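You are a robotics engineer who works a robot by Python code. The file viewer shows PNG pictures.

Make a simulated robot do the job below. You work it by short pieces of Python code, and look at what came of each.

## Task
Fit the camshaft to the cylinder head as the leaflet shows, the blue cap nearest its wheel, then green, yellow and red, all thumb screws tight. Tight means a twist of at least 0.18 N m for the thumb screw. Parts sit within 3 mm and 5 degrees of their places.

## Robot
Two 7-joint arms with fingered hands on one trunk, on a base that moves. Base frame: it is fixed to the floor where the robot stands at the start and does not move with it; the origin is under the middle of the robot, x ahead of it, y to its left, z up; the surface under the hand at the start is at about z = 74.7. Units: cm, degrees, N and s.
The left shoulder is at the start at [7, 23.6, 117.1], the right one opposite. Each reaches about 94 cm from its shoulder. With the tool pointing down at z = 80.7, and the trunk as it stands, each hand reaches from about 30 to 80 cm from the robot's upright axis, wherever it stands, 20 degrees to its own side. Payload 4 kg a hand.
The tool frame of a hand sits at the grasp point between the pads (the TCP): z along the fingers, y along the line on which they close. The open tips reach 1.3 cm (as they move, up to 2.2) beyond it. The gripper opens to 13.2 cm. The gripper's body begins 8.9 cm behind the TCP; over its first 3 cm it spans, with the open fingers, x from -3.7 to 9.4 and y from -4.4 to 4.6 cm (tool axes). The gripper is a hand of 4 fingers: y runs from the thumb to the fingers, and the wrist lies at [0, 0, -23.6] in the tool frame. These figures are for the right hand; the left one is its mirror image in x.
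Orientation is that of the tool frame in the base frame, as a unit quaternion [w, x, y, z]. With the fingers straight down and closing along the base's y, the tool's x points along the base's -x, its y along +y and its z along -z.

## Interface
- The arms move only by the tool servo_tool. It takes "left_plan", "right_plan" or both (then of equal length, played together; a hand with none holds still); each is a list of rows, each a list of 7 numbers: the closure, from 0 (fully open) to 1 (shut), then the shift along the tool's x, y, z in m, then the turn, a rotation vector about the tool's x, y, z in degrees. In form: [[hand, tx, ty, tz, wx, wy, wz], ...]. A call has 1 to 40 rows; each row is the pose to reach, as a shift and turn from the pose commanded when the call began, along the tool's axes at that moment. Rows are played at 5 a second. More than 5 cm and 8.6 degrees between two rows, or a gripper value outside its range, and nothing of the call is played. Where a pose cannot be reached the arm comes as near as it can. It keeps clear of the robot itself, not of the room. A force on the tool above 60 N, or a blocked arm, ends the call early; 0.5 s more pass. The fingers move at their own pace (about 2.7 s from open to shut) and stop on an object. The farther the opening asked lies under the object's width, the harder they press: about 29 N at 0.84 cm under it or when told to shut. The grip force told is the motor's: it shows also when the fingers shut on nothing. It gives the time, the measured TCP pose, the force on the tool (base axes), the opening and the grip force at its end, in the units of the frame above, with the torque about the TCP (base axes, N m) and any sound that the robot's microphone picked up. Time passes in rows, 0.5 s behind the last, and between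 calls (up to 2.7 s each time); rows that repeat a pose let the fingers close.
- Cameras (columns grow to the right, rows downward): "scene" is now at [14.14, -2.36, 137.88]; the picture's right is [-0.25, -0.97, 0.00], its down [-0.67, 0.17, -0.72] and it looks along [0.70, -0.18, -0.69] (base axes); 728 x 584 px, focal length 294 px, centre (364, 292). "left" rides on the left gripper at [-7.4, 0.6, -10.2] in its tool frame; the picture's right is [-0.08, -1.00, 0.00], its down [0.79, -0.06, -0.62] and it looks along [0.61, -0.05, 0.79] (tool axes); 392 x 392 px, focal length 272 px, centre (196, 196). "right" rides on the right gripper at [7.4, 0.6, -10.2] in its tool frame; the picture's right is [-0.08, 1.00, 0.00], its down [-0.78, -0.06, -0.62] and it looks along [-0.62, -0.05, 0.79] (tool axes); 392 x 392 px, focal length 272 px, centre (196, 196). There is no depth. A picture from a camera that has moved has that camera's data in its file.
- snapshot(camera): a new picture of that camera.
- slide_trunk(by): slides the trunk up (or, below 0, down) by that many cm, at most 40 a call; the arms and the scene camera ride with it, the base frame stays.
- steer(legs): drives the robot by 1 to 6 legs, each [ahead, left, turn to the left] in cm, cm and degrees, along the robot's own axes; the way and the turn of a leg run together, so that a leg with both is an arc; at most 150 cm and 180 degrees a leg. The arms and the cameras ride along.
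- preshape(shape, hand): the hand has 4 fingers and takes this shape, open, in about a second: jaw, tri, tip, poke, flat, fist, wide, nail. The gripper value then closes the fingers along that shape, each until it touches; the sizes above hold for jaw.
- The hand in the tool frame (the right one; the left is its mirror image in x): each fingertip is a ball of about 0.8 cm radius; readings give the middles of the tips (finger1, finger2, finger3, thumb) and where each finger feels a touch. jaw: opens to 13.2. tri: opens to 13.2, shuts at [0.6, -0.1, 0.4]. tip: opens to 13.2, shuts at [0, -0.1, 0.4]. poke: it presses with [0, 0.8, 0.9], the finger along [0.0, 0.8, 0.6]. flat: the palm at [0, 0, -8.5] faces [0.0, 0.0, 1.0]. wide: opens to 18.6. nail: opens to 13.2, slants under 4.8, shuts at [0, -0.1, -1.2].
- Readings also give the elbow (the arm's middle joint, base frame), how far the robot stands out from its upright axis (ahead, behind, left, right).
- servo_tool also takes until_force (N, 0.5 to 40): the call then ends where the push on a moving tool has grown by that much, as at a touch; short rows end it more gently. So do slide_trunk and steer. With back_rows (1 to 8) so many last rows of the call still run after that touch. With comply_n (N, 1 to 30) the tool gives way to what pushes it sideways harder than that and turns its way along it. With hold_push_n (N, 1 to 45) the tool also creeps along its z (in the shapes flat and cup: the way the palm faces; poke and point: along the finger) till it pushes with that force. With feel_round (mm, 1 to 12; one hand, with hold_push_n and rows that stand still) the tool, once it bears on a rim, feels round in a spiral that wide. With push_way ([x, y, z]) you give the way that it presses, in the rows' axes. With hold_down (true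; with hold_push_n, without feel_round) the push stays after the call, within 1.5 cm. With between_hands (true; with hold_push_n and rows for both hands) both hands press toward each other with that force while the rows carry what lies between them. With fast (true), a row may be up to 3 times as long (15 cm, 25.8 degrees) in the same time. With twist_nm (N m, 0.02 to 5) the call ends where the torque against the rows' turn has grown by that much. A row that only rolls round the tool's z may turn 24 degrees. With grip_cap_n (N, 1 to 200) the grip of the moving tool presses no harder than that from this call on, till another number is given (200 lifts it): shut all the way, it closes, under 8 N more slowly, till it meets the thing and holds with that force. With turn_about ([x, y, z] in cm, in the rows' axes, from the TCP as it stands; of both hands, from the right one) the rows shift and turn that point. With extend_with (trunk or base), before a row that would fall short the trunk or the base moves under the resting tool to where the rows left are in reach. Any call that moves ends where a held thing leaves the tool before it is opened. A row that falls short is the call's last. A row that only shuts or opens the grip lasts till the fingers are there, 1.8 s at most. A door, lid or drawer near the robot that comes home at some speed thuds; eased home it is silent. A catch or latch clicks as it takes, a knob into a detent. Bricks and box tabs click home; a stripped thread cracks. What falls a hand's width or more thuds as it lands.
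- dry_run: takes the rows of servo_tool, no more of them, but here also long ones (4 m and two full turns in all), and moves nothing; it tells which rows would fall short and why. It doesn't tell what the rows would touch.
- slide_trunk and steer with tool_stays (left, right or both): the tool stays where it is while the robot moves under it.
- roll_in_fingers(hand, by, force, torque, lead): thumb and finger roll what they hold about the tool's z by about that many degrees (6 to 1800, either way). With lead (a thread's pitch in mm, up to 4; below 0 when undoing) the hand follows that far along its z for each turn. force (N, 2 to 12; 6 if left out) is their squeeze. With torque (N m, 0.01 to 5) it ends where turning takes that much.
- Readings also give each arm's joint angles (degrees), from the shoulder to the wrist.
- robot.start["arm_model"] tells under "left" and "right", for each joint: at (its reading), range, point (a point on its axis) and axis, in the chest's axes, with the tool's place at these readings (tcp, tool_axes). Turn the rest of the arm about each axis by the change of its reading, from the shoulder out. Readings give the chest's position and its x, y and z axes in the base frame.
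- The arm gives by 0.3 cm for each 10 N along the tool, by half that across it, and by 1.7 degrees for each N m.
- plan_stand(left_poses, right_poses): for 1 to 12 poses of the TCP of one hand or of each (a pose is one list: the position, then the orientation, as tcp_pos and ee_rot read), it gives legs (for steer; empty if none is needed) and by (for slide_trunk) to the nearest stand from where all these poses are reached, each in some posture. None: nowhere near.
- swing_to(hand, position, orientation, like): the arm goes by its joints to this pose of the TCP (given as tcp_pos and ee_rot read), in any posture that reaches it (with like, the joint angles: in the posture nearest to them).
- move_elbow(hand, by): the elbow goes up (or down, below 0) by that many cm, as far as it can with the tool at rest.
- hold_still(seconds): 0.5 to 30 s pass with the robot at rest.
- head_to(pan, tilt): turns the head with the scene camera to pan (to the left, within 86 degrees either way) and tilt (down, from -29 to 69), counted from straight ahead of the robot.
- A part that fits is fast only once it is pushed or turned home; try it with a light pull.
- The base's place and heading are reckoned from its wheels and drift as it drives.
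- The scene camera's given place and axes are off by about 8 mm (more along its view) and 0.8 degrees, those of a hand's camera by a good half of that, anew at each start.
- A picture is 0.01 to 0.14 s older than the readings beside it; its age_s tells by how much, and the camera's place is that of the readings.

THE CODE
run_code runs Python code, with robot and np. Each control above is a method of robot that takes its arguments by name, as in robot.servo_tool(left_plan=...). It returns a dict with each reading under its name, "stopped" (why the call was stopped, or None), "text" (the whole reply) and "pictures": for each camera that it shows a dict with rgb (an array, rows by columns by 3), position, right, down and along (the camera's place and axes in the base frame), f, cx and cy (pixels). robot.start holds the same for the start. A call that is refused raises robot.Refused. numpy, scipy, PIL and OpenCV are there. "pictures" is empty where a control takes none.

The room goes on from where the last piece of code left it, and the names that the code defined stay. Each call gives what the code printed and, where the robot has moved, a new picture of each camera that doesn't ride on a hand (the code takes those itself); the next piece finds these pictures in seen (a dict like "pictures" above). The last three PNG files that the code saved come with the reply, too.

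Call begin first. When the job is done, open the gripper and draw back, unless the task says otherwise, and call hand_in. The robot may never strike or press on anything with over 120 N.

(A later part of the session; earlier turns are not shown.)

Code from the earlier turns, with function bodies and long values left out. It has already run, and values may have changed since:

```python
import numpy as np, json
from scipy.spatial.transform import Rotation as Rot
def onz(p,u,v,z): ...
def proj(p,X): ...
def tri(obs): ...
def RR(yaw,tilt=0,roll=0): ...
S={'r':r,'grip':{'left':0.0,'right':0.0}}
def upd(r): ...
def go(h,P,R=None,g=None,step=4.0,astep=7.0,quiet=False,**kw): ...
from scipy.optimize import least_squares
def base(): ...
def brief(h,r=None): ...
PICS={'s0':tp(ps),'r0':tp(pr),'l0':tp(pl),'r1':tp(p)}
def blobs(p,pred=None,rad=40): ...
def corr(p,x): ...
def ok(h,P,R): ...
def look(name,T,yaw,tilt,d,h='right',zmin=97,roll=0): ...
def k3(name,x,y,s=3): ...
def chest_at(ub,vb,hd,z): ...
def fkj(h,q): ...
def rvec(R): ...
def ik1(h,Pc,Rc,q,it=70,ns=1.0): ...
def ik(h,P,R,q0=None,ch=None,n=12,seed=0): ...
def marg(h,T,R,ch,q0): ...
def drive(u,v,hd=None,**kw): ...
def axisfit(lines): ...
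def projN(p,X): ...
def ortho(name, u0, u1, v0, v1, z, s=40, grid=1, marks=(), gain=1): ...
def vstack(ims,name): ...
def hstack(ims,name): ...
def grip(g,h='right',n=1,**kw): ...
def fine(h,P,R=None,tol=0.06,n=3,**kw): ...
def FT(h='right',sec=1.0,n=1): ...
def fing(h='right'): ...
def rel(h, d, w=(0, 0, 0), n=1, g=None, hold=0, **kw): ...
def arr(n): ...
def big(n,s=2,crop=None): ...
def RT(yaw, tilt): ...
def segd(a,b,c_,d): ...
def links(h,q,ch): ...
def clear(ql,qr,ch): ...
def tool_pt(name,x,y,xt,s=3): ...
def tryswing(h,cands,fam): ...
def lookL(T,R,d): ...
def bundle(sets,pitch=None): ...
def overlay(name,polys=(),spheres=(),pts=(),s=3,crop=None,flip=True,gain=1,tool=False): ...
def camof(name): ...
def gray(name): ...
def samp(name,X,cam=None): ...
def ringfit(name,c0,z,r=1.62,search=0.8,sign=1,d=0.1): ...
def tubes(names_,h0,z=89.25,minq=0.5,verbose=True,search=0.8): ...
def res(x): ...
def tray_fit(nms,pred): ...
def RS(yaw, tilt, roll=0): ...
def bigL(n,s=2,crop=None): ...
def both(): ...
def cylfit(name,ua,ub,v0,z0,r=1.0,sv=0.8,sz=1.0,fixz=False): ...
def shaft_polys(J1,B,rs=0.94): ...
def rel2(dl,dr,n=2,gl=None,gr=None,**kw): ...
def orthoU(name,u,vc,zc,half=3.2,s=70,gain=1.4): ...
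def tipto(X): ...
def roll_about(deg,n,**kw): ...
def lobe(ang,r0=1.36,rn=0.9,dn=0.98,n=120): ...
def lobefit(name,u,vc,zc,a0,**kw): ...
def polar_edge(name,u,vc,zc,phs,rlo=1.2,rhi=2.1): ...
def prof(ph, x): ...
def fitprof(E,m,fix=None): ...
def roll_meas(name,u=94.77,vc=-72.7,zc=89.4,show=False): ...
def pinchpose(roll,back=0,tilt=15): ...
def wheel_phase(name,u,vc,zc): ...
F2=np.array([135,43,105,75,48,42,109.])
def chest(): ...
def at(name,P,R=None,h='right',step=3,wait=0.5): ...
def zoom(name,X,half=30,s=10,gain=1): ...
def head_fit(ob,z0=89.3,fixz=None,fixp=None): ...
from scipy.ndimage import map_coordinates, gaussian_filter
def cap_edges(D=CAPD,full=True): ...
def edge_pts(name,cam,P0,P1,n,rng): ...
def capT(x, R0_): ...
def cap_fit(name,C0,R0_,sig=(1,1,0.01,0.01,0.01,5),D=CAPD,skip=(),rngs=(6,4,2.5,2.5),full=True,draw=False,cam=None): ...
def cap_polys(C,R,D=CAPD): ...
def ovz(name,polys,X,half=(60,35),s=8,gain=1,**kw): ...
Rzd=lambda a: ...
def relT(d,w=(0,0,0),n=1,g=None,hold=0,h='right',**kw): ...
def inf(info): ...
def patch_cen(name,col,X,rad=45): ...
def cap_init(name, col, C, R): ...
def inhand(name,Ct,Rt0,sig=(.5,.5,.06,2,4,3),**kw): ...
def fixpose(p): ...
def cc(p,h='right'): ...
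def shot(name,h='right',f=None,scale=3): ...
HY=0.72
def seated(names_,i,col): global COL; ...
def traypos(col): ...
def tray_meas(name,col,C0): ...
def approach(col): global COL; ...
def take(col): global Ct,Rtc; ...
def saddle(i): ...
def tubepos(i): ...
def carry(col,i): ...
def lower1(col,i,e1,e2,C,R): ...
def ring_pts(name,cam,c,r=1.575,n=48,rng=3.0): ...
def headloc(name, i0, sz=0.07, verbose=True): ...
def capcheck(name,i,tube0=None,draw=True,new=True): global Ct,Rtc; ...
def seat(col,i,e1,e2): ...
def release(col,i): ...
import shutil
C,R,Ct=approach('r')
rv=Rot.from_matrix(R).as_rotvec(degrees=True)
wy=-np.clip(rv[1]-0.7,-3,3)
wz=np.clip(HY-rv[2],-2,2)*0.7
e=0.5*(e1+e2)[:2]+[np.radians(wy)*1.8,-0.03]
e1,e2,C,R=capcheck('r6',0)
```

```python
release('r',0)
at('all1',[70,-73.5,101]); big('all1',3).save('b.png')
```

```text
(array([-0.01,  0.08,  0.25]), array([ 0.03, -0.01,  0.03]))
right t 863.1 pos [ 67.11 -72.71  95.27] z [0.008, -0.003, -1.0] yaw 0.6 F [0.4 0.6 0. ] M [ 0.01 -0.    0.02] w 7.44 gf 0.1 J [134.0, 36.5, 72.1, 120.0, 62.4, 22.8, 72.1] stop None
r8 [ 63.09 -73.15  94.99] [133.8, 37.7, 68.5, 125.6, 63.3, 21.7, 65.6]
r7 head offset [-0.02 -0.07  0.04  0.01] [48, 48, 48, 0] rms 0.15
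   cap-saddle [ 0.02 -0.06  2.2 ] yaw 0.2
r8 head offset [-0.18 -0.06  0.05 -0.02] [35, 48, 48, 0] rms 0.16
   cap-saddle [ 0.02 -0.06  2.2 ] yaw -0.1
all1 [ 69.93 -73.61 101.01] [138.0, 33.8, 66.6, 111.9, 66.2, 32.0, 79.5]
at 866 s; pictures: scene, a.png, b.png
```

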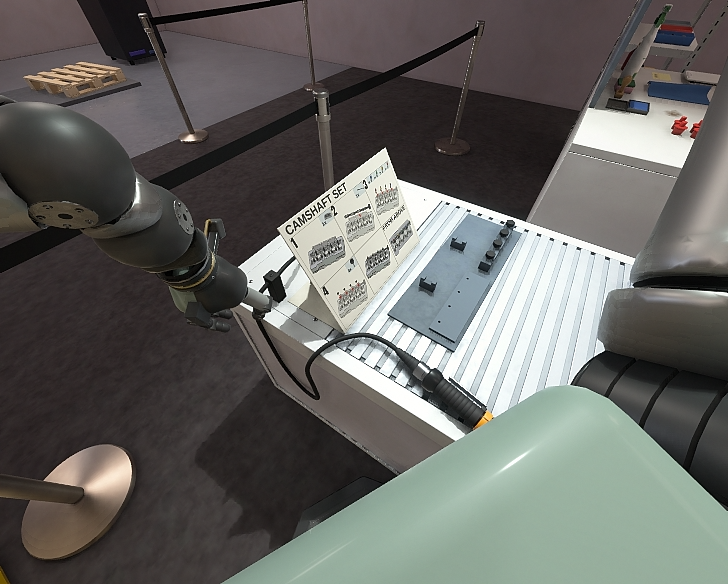

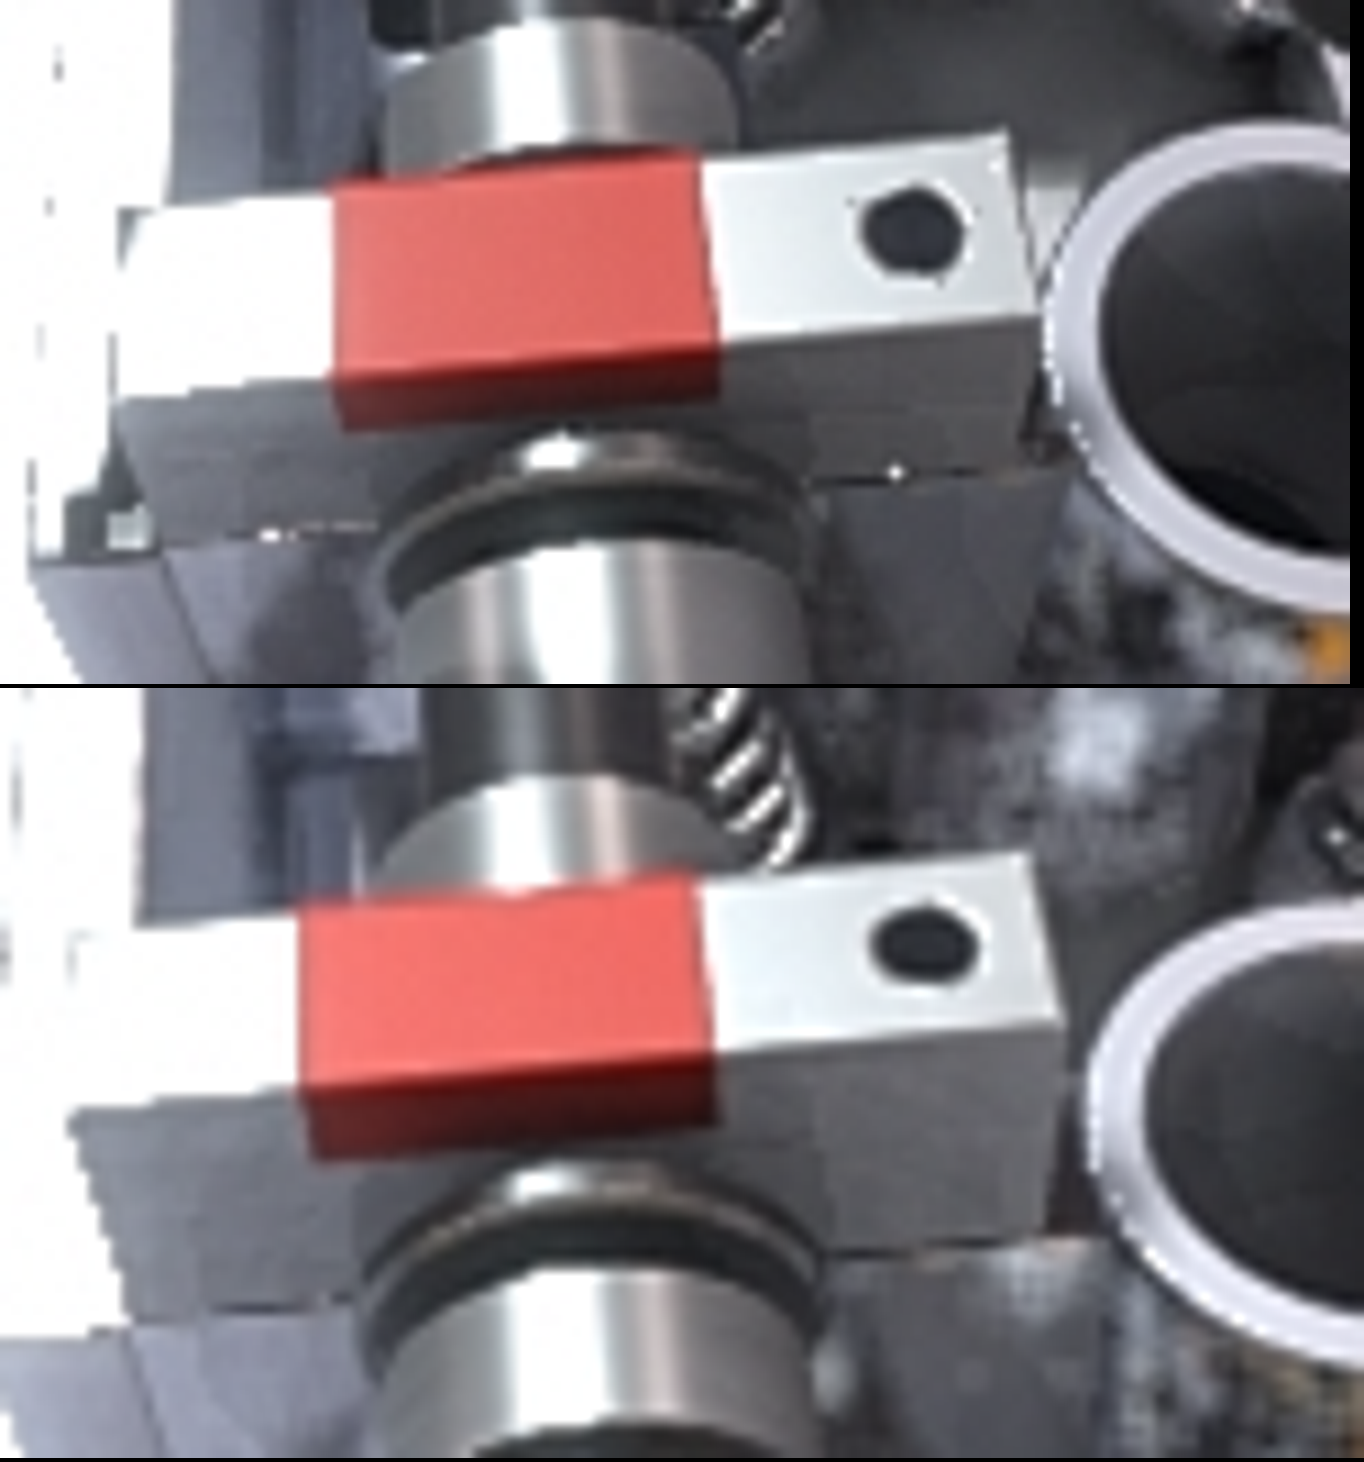

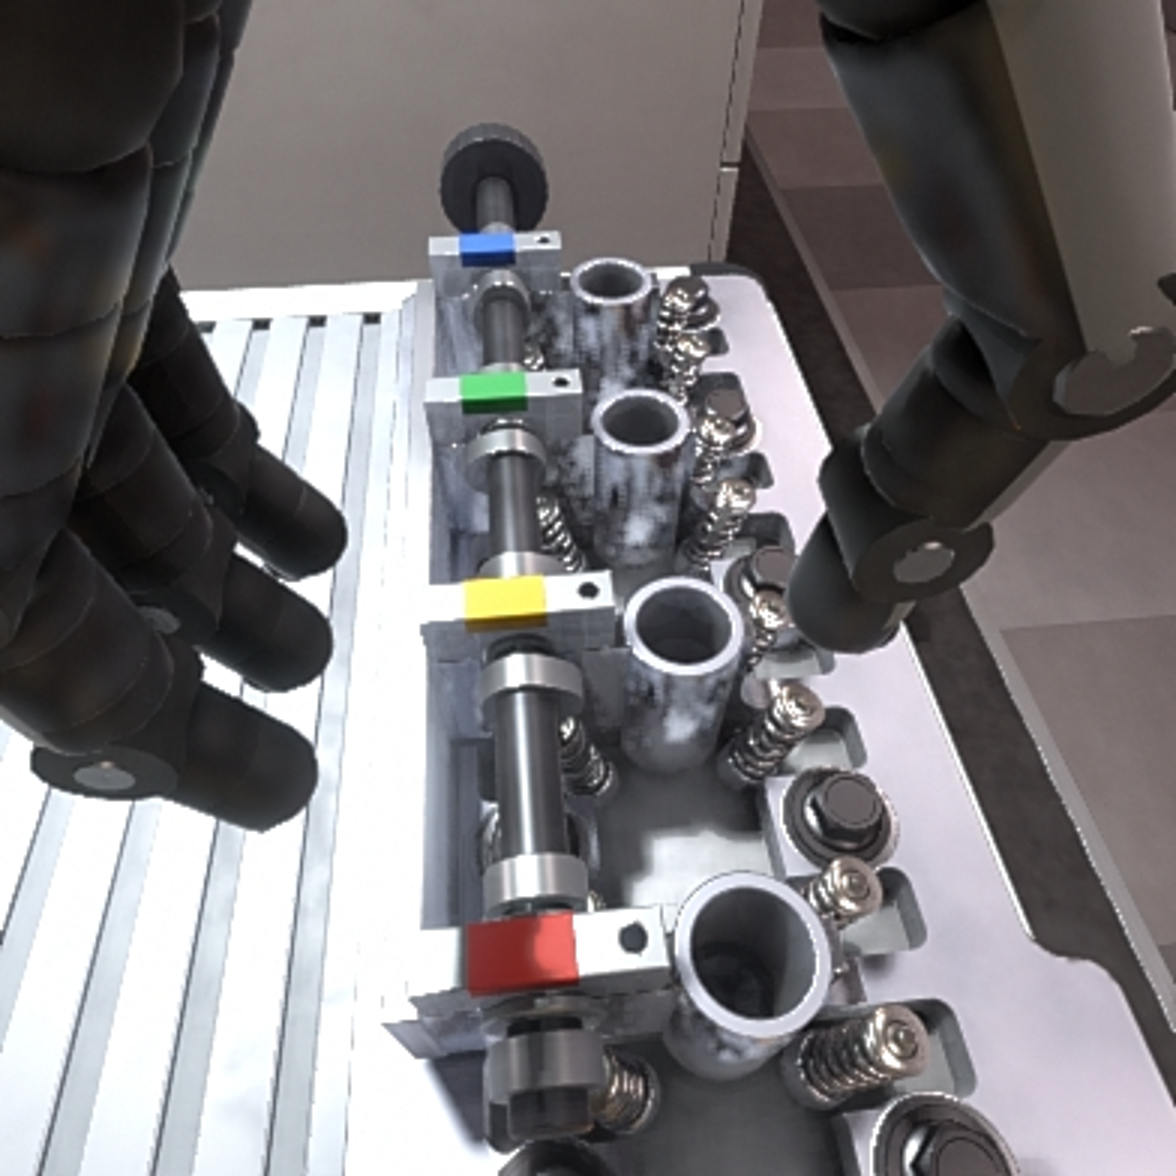

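```python
go('right',[78,-52,99],RR(0),g=0.0,step=4,quiet=True)
at('w1',[90,-33,90]); at('w2',[96,-31,87]); at('w3',[93,-33,86],RR(40)); at('w4',[84,-31,82.5],RT(0,12))
hstack([big(n,2) for n in ['w1','w2']],'a.png'); hstack([big(n,2) for n in ['w3','w4']],'b.png')
sc=[(91.4,-31.4),(97.4,-31.6),(103.3,-31.8),(109.3,-32)]
q0=np.array(S['r']['right_joint angles'])
for z in (106,112,118):
    ch=chest_at(10.6,-44.9,60.9,z)
    print(z,[[marg('right',[u,v,80.8],RT(0,t),ch,F2)[0] for t in (0,10,20,30)] for u,v in sc])
```

```text
w1 [ 89.97 -33.    90.21] [117.8, 20.9, 122.2, 73.1, 55.3, 36.2, 143.0]
w2 [ 96.21 -30.9   87.04] [109.1, 34.9, 136.6, 46.0, 52.2, 49.2, 148.8]
w3 [ 92.91 -32.87  86.01] [106.2, 26.1, 119.8, 57.6, 64.9, 31.4, 113.8]
w4 [ 83.94 -31.03  82.46] [108.9, 1.9, 121.8, 97.9, 45.7, 6.5, 140.0]
106 [[16, 24, 28, 21], [3, 19, 25, 27], [-1, 4, 20, 25], [-1, -1, -1, 20]]
112 [[15, 22, 25, 23], [1, 17, 23, 24], [-1, 1, 18, 22], [-1, -1, -1, 17]]
118 [[13, 20, 22, 20], [-1, 15, 20, 21], [-1, -1, 15, 19], [-1, -1, -1, 14]]
at 877 s; pictures: scene, a.png, b.png
```

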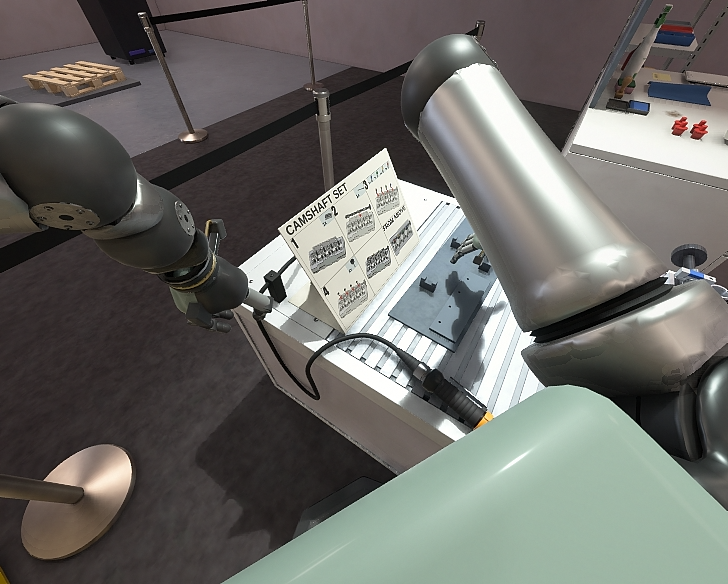

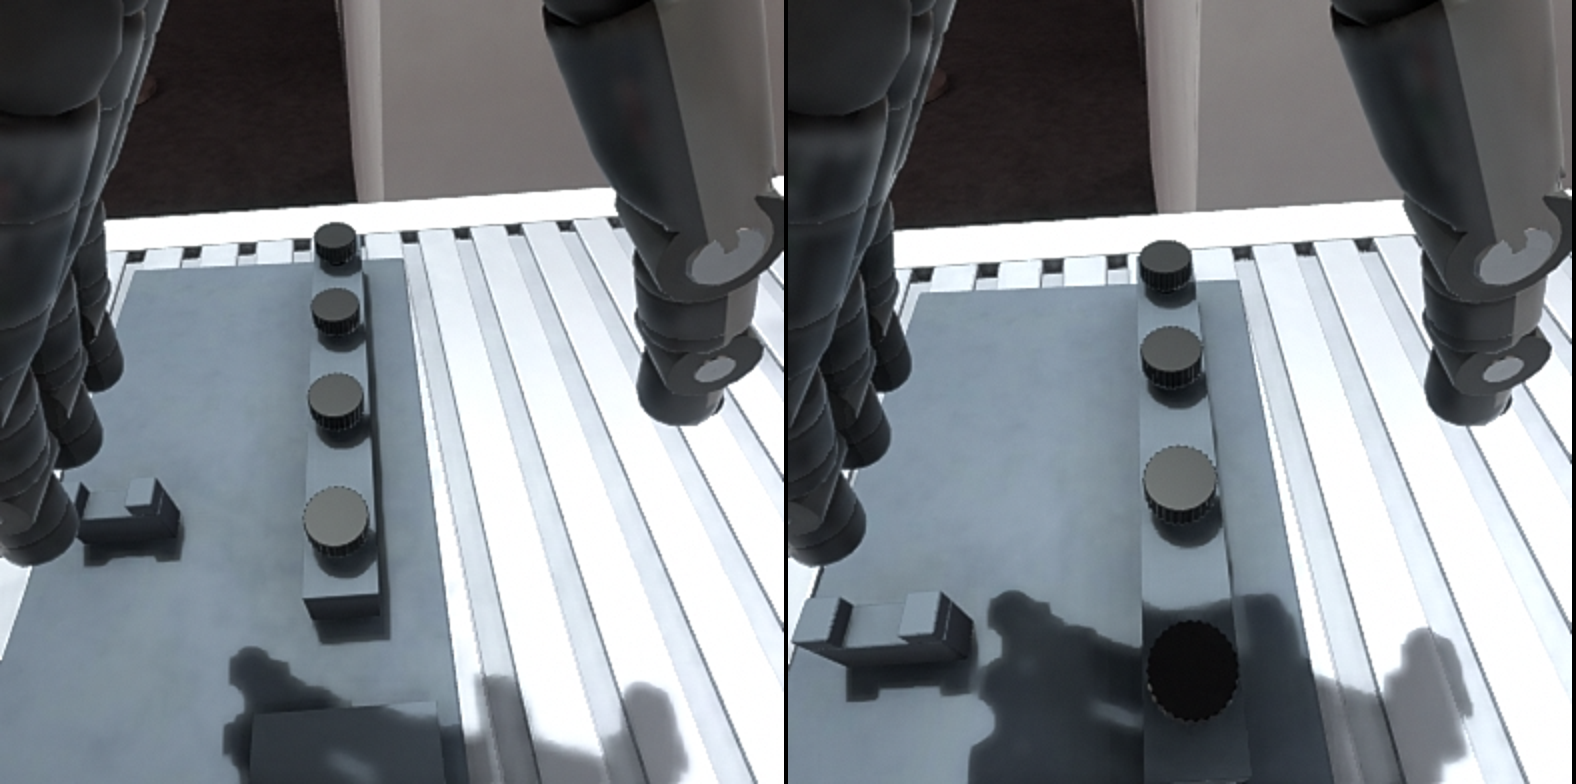

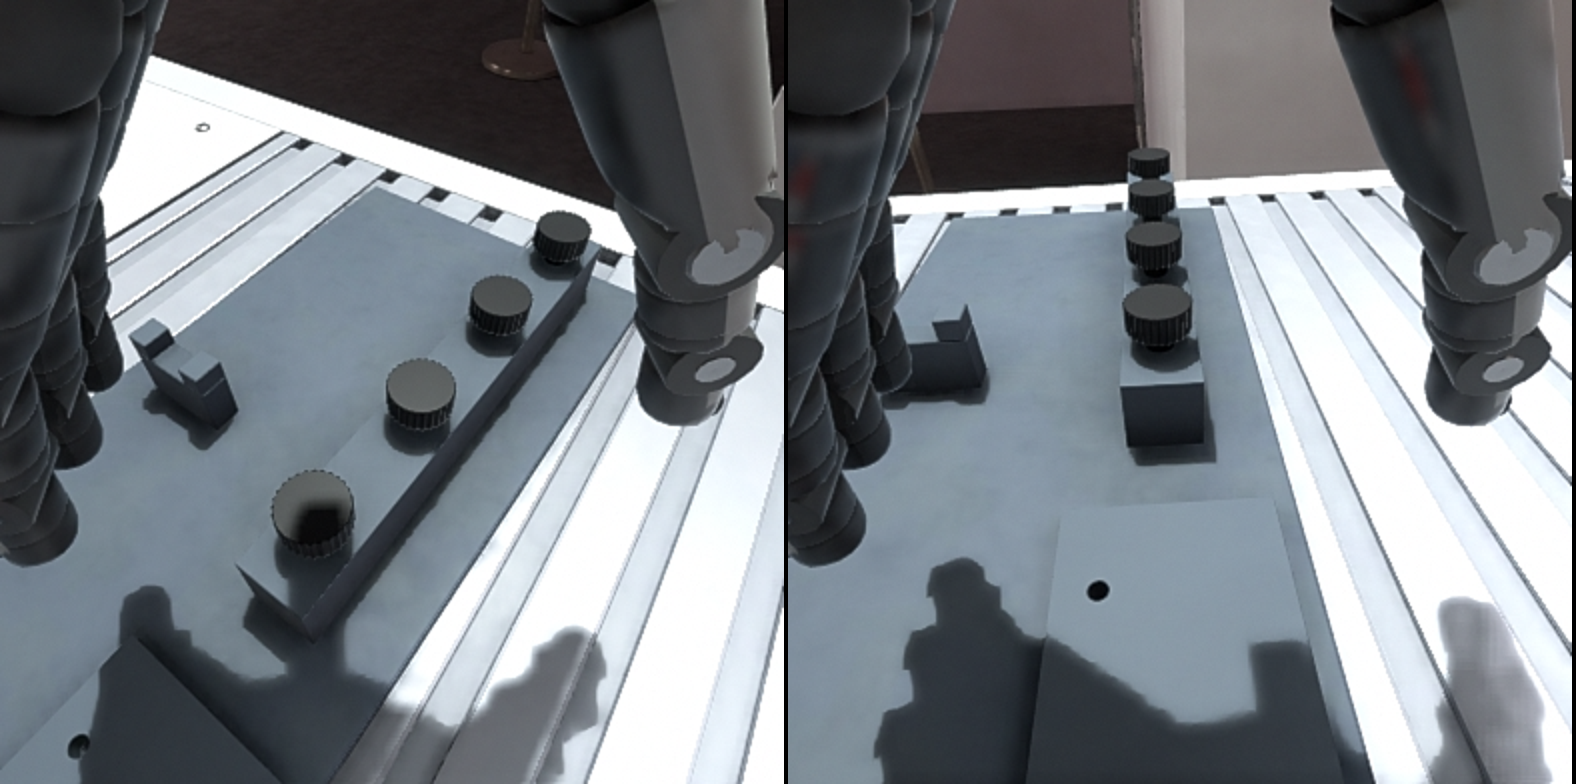

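```python
def curve_pts(name,cam,pts,tans,rng,ming=10,gain=0.6):
    im=PICS[name].get('_s')
    if im is None: im=PICS[name]['_s']=255*(np.asarray(PICS[name]['rgb']).astype(float)/255)**gain
    out=[]; ss=np.arange(-rng,rng+.01,0.25)
    for k,(X,tn) in enumerate(zip(pts,tans)):
        a=proj(cam,X); tg=proj(cam,X+0.01*tn)-a; tg/=np.linalg.norm(tg); nr=np.array([-tg[1],tg[0]])
        if not(5<a[0]<387 and 5<a[1]<387): continue
        prof=0
        for j in (-1,0,1):
            xy=a+tg*j+ss[:,None]*nr
            prof=prof+np.stack([map_coordinates(im[...,ch],[xy[:,1]-.5,xy[:,0]-.5],order=1,mode='nearest') for ch in range(3)],-1)/3
        g=np.linalg.norm(prof[6:]-prof[:-6],axis=1); sg=ss[3:-3]; i=np.argmax(g*np.exp(-0.5*(sg/rng)**2))
        if g[i]<ming or i==0 or i==len(g)-1: continue
        j0,j1=max(0,i-4),min(len(g),i+5); ww=np.clip(g[j0:j1]-0.6*g[i],0,None)
        out.append((k,a+nr*(ww@sg[j0:j1])/ww.sum(),nr))
    return out
TH=np.linspace(0,2*np.pi,48,endpoint=False); EC=np.c_[np.cos(TH),np.sin(TH),0*TH]; ET=np.c_[-np.sin(TH),np.cos(TH),0*TH]
def disc_fit(nms,C0,r0=1.28,sig=(2,2,2,1),rngs=(7,5,3,2.5)):
    x=np.r_[C0,r0].astype(float); x0=x.copy()
    for rng in rngs:
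        ms=[(camof(nm),)+m for nm in nms for m in curve_pts(nm,camof(nm),x[:3]+x[3]*EC,ET,rng)]
        o=least_squares(lambda x:np.r_[[(proj(c,x[:3]+x[3]*EC[k])-uv)@nr/0.5 for c,k,uv,nr in ms],(x-x0)/np.array(sig)*2],x,loss='soft_l1'); x=o.x
    return x,len(ms),0.5*np.median(np.abs(o.fun))
SC=[]
for u,v in [(91.5,-31.6),(97.5,-31.8),(103.4,-32),(109.4,-32.2)]:
    x,n,e=disc_fit(['w1','w2','w3','w4'],[u,v,81.0]); print(x.round(2),n,round(e,2)); SC.append(x)
def screw_polys(C,R=np.eye(3),r=1.28,hh=1.2,cr=0.55,cl=0.8,sr=0.25,sl=2.6):
    cir=lambda z,r_:[C+R@np.array([r_*np.cos(a),r_*np.sin(a),z]) for a in np.linspace(0,2*np.pi,37)]
    return [cir(0,r),cir(-hh,r),cir(-hh-cl,cr),cir(-hh-cl-sl,sr),[C,C+R@np.array([0,0,-hh-cl-sl])]]
vstack([hstack([ovz(nm,screw_polys(SC[0][:3],r=SC[0][3]),SC[0][:3]-[0,0,1],(36,36),10,gain=1.6) for nm in pr],None) for pr in (['w1','w2'],['w3','w4'])],'a.png')
```

```text
[ 91.59 -31.24  80.82   1.28] 190 0.38
[ 97.61 -31.41  80.84   1.29] 190 0.32
[103.62 -31.57  80.83   1.28] 189 0.27
[109.59 -31.75  80.86   1.26] 189 0.31
at 877 s; pictures: a.png
```

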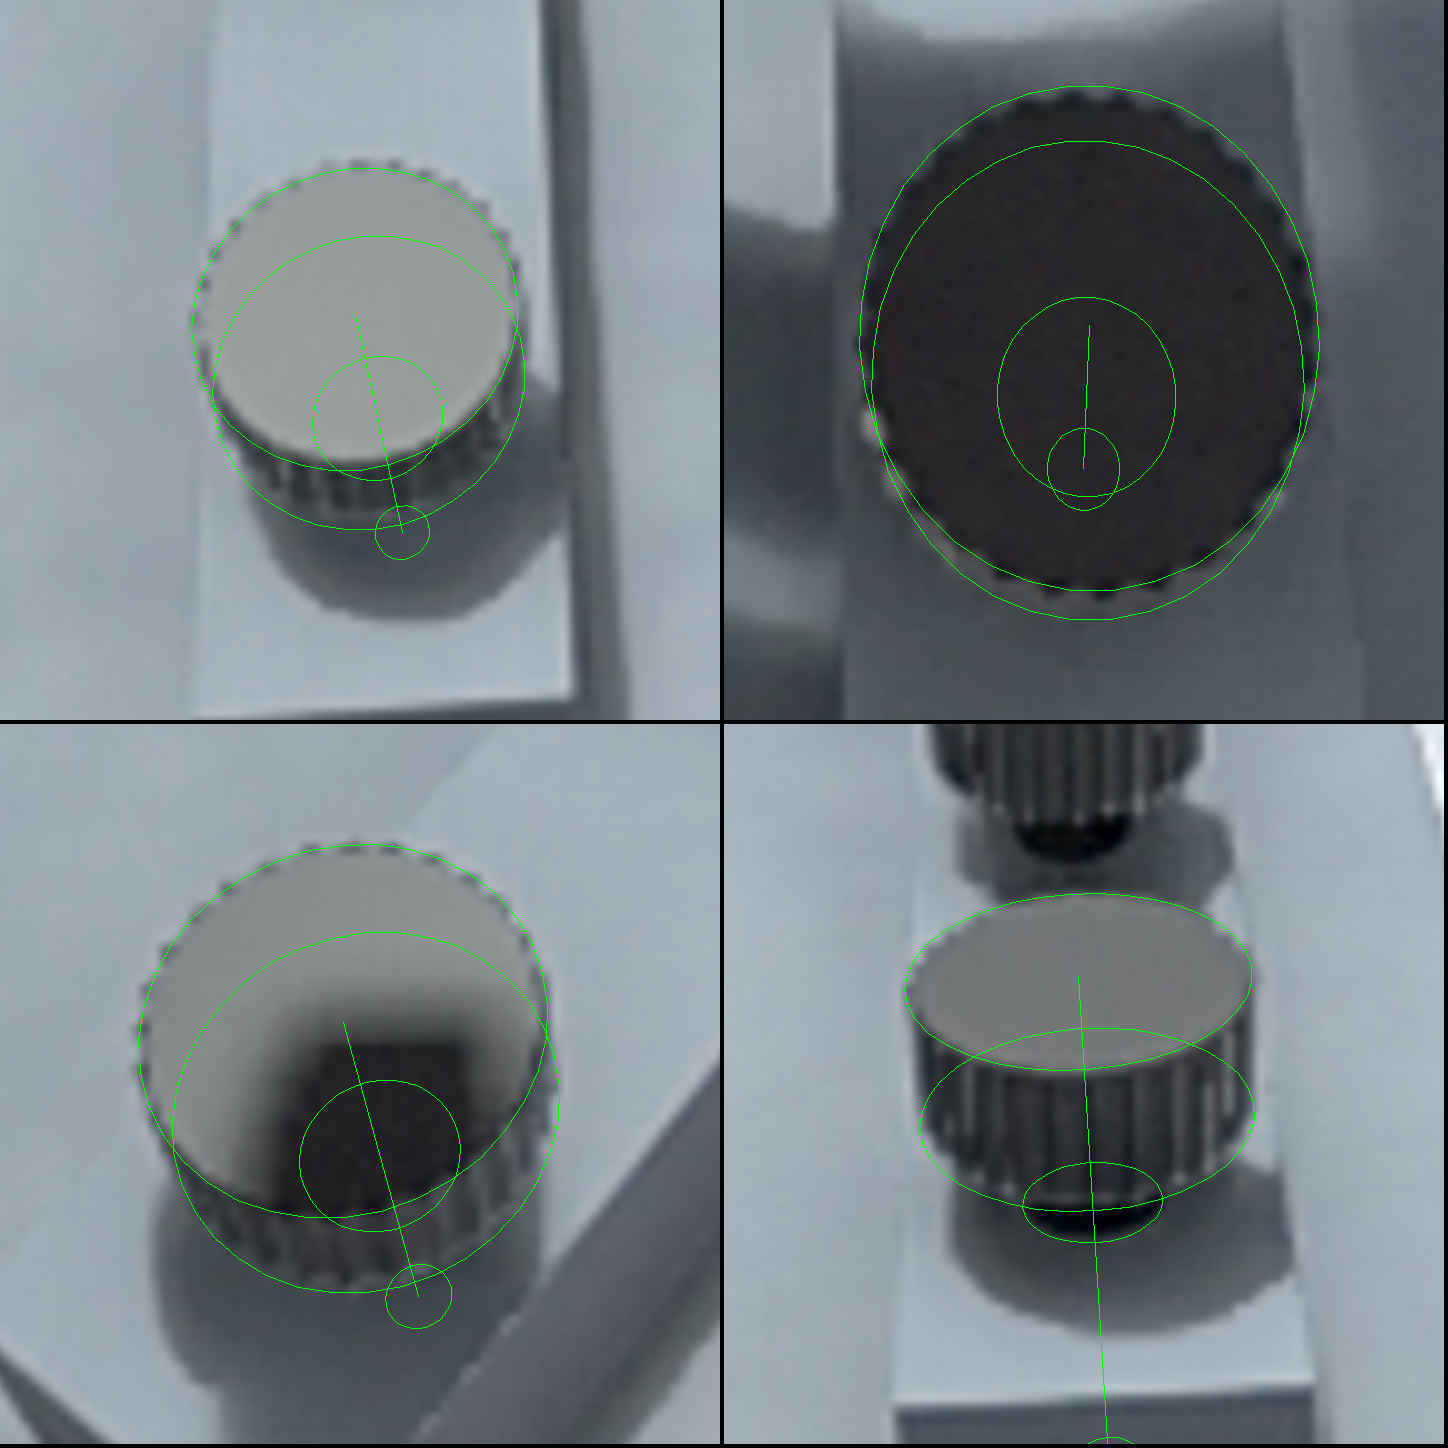

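```python
go('right',[91.6,-31.15,87],RR(0),step=3,quiet=True)
r=upd(robot.preshape(shape='tip',hand='right')); S['grip']['right']=0.0; fing()
for g in (0.6,0.68,0.8):
    grip(g,n=3); fing()
grip(0.68,n=3)
print([x.round(1) for x in [tri([(camof('w1'),392-160/2,392-512/2),(camof('w2'),392-(943-788)/2,392-637/2)])[0]]])
ims=[ortho(nm,89,99,-28,-18,79.3,s=60,gain=1.6) for nm in ['w1','w2','w3']]
hstack(ims,'a.png')
```

```text
{'right_gripper_width': 13.19, 'right_grasp_force': 0.1, 'right_fingertips': [[2.27, 10.06, -1.06], [0.09, 7.38, 0.57], [-2.32, 10.1, -1.08], [0.02, -7.62, 0.3]]}
{'right_gripper_width': 5.26, 'right_grasp_force': 0.0, 'right_fingertips': [[2.3, 10.19, -1.12], [-0.05, 3.38, 0.51], [-2.34, 10.08, -1.02], [-0.01, -3.59, 0.37]]}
{'right_gripper_width': 4.29, 'right_grasp_force': 0.1, 'right_fingertips': [[2.28, 10.04, -0.99], [0.0, 2.9, 0.51], [-2.34, 10.08, -1.02], [0.01, -3.04, 0.26]]}
{'right_gripper_width': 2.63, 'right_grasp_force': 0.0, 'right_fingertips': [[2.39, 10.22, -1.23], [-0.02, 2.14, 0.49], [-2.34, 10.08, -1.02], [0.03, -2.28, 0.38]]}
[array([ 93.6, -23.3,  78.7])]
at 886 s; pictures: scene, a.png
```

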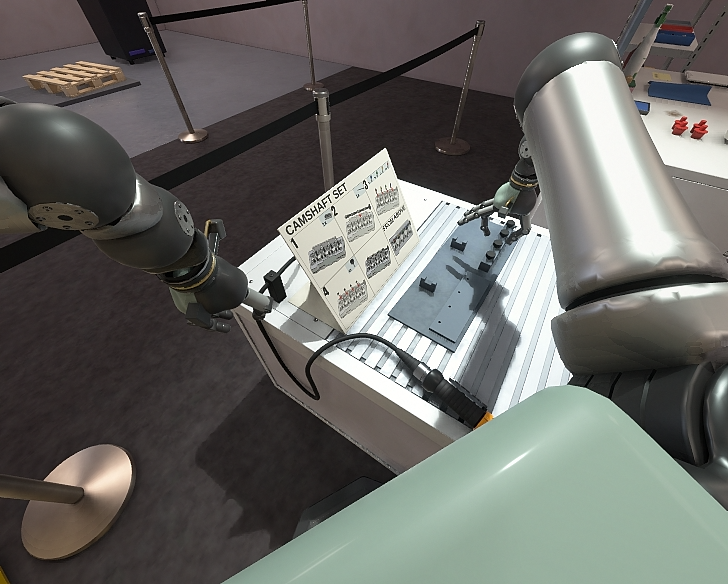

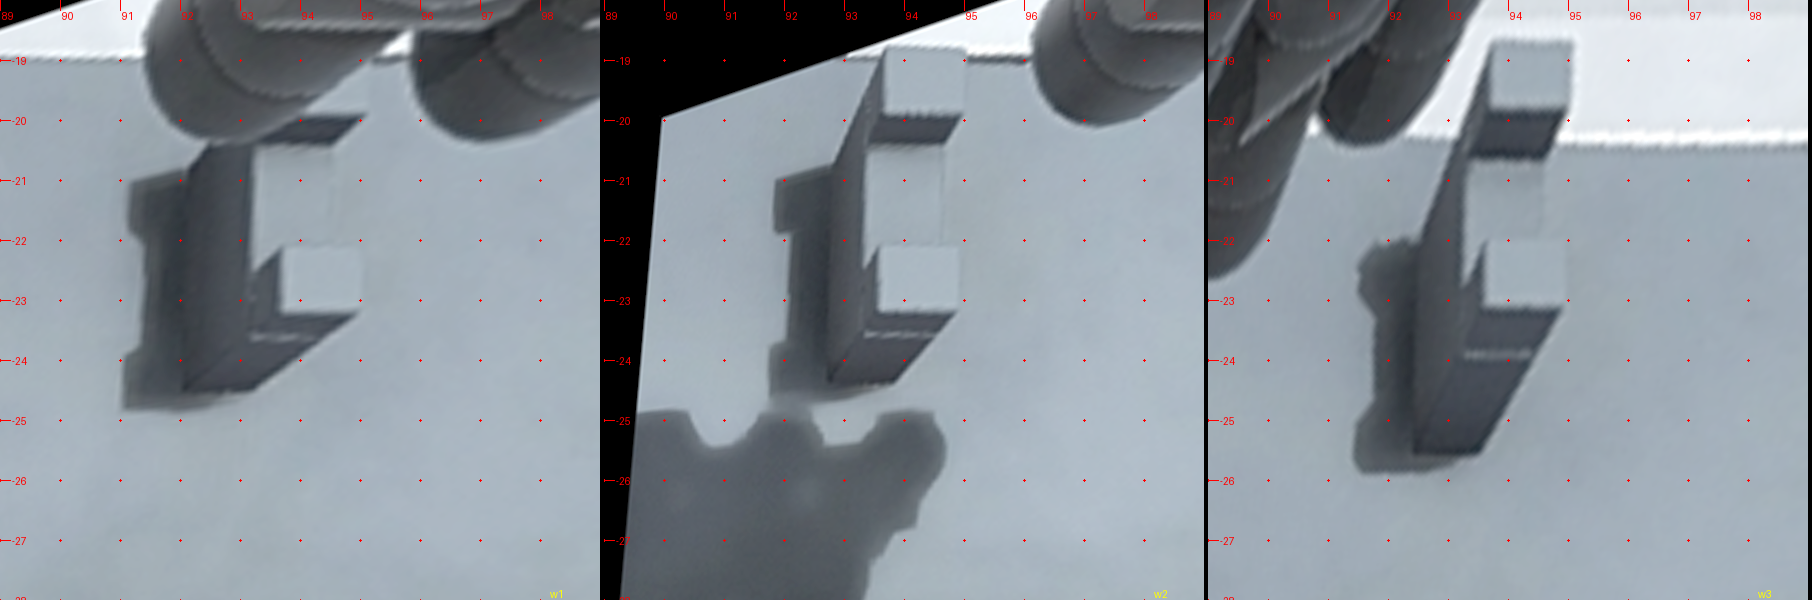

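```python
SZ=80.83; SR=1.28
def head_in_tool(name,C0,sig=(2,2,0.001,0.001),new=True,draw='a.png'):
    if new: shot(name)
    x,n,e=disc_fit([name],C0,SR,sig=sig); P,Rt=PICS[name]['pose']
    print(name,'head',x.round(2),n,round(e,2),'mid-head in tool',(Rt.T@(x[:3]-[0,0,0.55]-P)).round(2))
    if draw: ovz(name,screw_polys(x[:3],hh=1.1,cl=.85),x[:3]-[0,0,1],(80,55),7,gain=1.5).save(draw)
    return x[:3],P,Rt
PIN=np.array([0,-0.07,0.45])
def screw_approach(k,tilt,tag):
    Rg=RT(0,tilt); c=SC[k][:3]; Pg=c-[0,0,0.55]-Rg@PIN
    assert ok('right',Pg+[0,0,6],Rg)
    go('right',Pg+[0,0,6],Rg,g=0.68,step=3,quiet=True)
    assert ok('right',Pg,Rg)
    r=fine('right',Pg+[0,0,2.4],Rg,n=1,until_force=3); assert not r['stopped']
    c,P,Rt=head_in_tool(tag+'0',c)
    d=c-[0,0,0.55]-(P+Rt@PIN); assert np.abs(d[:2]).max()<0.7
    rel('right',[d[0],d[1],0],n=1,hold=1)
    r=rel('right',[0,0,d[2]],n=5,hold=1,until_force=3); assert not r['stopped']
    c,P,Rt=head_in_tool(tag+'1',c)
    d=c-[0,0,0.55]-(P+Rt@PIN); print('left to go',d.round(2)); return c,d
c,d=screw_approach(0,0,'sa')
```

```text
right t 888.6 pos [ 91.49 -31.15  83.05] z [0.001, -0.004, -1.0] yaw -0.1 F [-0.1 -0.1  0.9] M [-0.03  0.01 -0.02] w 4.2 gf 0.0 J [107.0, 24.3, 127.4, 63.0, 54.6, 33.0, 148.0] stop None
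sa0 head [ 91.61 -31.26  80.82   1.28] 47 0.21 mid-head in tool [-0.08 -0.08  2.76]
right t 889.2 pos [ 91.64 -31.07  82.96] z [-0.0, -0.004, -1.0] yaw -0.1 F [-0.1  0.1 -0.7] M [0.01 0.01 0.02] w 4.2 gf 0.0 J [106.9, 24.6, 127.5, 62.6, 54.6, 33.1, 148.1] stop None
right t 890.7 pos [ 91.63 -31.25  80.53] z [-0.0, -0.004, -1.0] yaw -0.1 F [0.1 0.1 0.3] M [-0.01  0.02  0.05] w 4.2 gf 0.1 J [104.0, 25.5, 129.4, 61.0, 53.3, 31.9, 148.0] stop None
sa1 head [ 91.62 -31.3   80.82   1.28] 45 0.19 mid-head in tool [0.03 0.01 0.34]
left to go [-0.03  0.08  0.11]
at 891 s; pictures: scene, a.png
```

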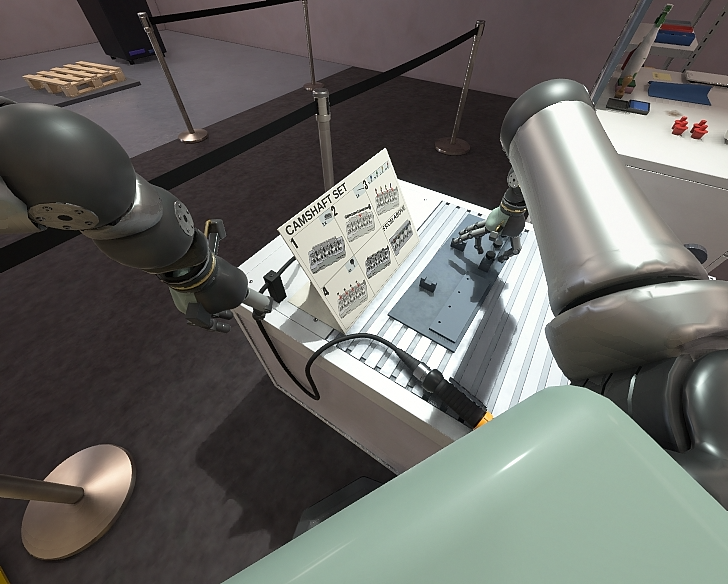

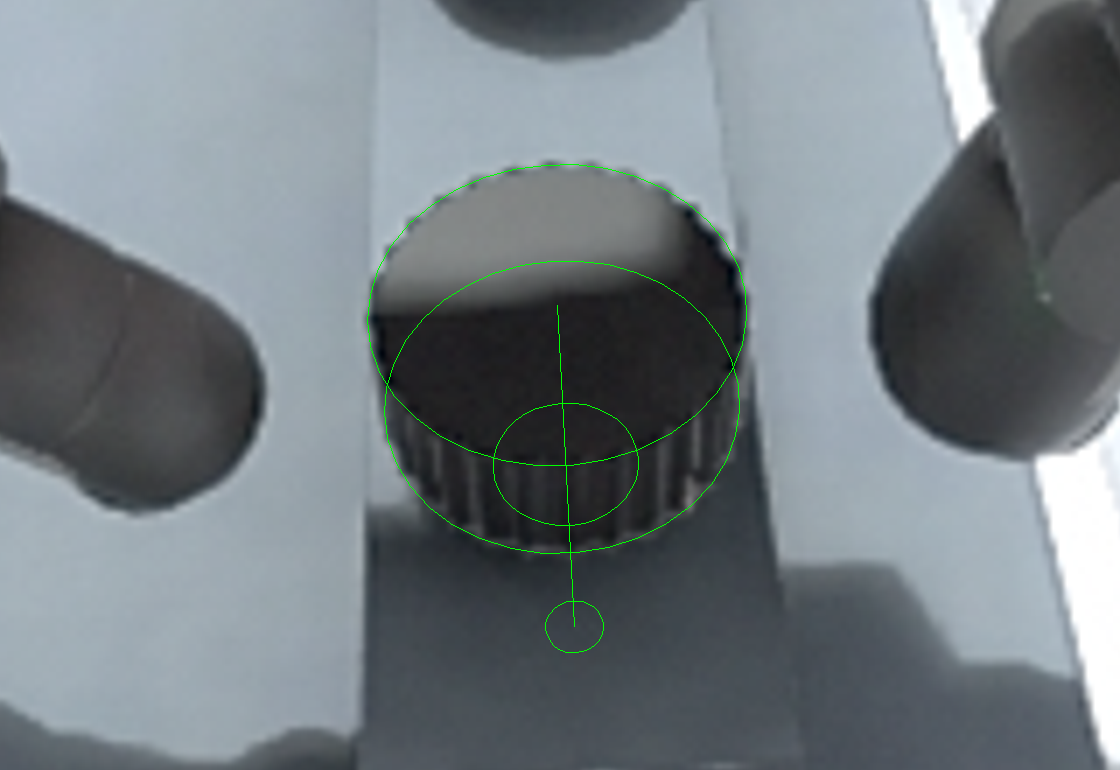

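```python
rel('right',[0,0.08,0.05],n=1,hold=1)
grip(1.0,n=3,grip_cap_n=10); brief('right'); fing(); print(FT())
head_in_tool('sa2',c,draw=None)
r=rel('right',[0,0,1.5],n=5,hold=1,until_force=4); print(FT()); shot('sa3')
if not r['stopped']:
    r=rel('right',[0,0,3.5],n=7,hold=1,until_force=4); print(FT()); shot('sa4'); fing()
    hstack([big(n,4,(130,150,260,290)) for n in ['sa2','sa3','sa4']],'a.png')
```

```text
right t 891.1 pos [ 91.73 -31.1   80.78] z [-0.0, -0.004, -1.0] yaw -0.1 F [0.4 0.1 0.7] M [-0.   -0.01 -0.01] w 4.2 gf 0.0 J [104.1, 25.5, 129.4, 61.0, 53.3, 31.9, 148.1] stop None
right t 893.2 pos [ 91.64 -31.17  80.63] z [0.001, -0.004, -1.0] yaw -0.1 F [-0.   0.2  0. ] M [ 0.05 -0.01 -0.01] w 2.18 gf 10.0 J [104.0, 25.5, 129.5, 60.9, 53.2, 32.0, 148.1] stop None
{'right_gripper_width': 2.18, 'right_grasp_force': 10.0, 'right_fingertips': [[2.24, 8.77, -0.1], [0.05, 1.86, 0.48], [-2.27, 8.86, -0.13], [0.07, -1.98, 0.3]], 'right_touch': [None, [-0.03, 1.34, 0.5], None, [0.1, -1.27, 0.36]]}
(array([-0.  ,  0.07, -0.13]), array([ 0.  ,  0.02, -0.01]))
sa2 head [ 91.58 -31.17  80.82   1.28] 47 0.2 mid-head in tool [ 0.07 -0.04  0.35]
right t 895.6 pos [ 91.67 -31.2   82.31] z [0.001, -0.004, -1.0] yaw -0.1 F [-0.2  1.   0.7] M [0.02 0.03 0.02] w 2.18 gf 9.9 J [106.1, 24.9, 128.3, 62.1, 53.9, 32.8, 147.9] stop None
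(array([-0.21,  0.08, -0.19]), array([ 0.03,  0.03, -0.03]))
right t 898.4 pos [ 91.73 -31.19  85.81] z [-0.0, -0.004, -1.0] yaw -0.1 F [ 0.8  0.2 -0.6] M [-0.02 -0.01  0.01] w 2.18 gf 9.5 J [110.3, 23.8, 126.0, 64.1, 55.4, 35.1, 147.7] stop None
(array([-0.23,  0.15,  0.1 ]), array([-0.03, -0.01,  0.  ]))
{'right_gripper_width': 2.18, 'right_grasp_force': 10.4, 'right_fingertips': [[2.25, 8.12, 0.35], [0.05, 1.86, 0.48], [-2.31, 7.82, 0.32], [0.07, -1.98, 0.3]], 'right_touch': [None, [-0.03, 1.27, 0.54], None, [0.16, -1.27, 0.31]]}
at 899 s; pictures: scene, a.png
```

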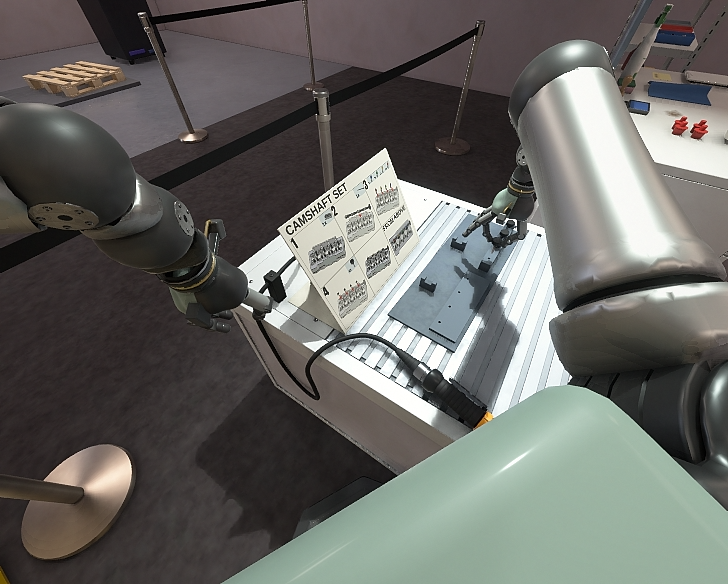

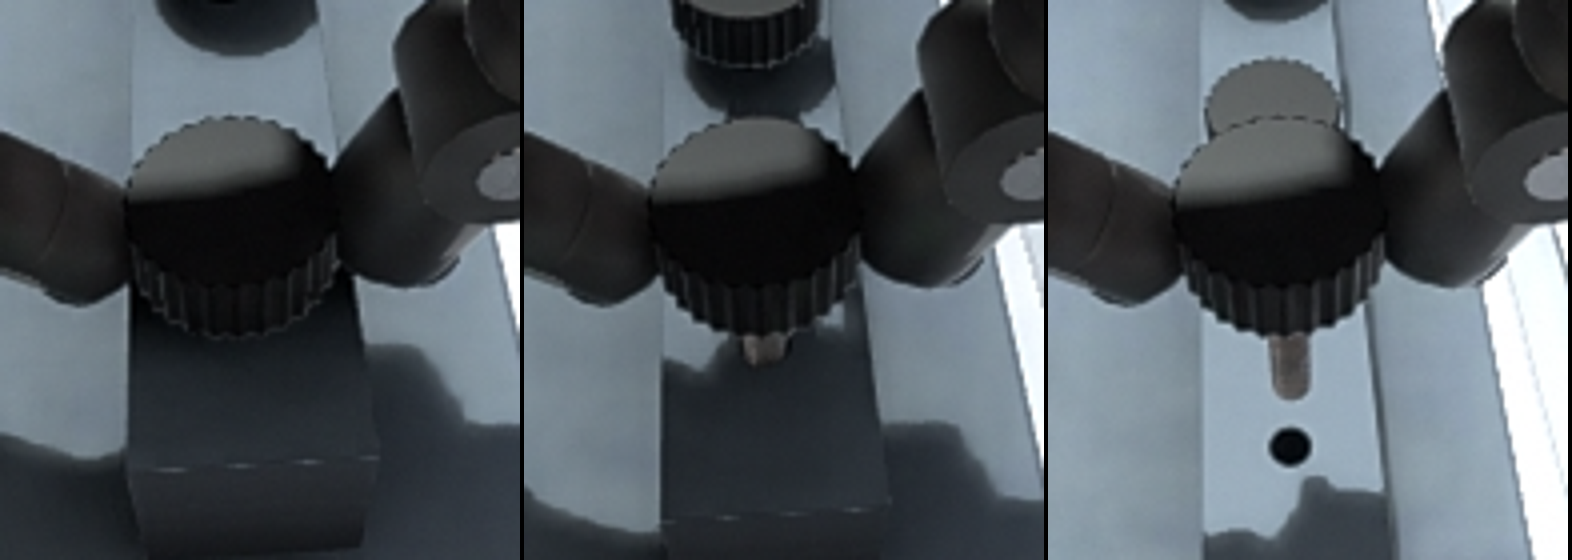

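```python
c4,P,Rt=head_in_tool('sa4',PICS['sa4']['pose'][0]+[-0.07,-0.04,0.2],sig=(2,2,0.001,0.001),new=False,draw=None)
hole,q=ringfit('sa4',(91.6,-31.25),78.9,r=0.35,search=0.4); print('holder hole',hole,q)
for L in (4.4,4.6,4.8,5.0):
    o=onz(camof('sa4'),392-(130+243/4),392-(150+385/4),c4[2]-L); print(L,(o-c4).round(2))
vstack([zoom('sa4',c4-[0,0,4],(22,26),18,1.3),ovz('sa4',screw_polys(c4,hh=1.1,cl=.85,sr=0.28,sl=2.8),c4-[0,0,2.5],(36,48),11,gain=1.3)],'a.png')
```

```text
sa4 head [ 91.6  -31.23  85.93   1.28] 48 0.28 mid-head in tool [ 0.08 -0.04  0.35]
holder hole [ 91.68 -31.23   0.34] 0.966366239711442
4.4 [-0.15 -0.05 -4.4 ]
4.6 [-0.04 -0.05 -4.6 ]
4.8 [ 0.06 -0.05 -4.8 ]
5.0 [ 0.17 -0.06 -5.  ]
at 899 s; pictures: a.png
```

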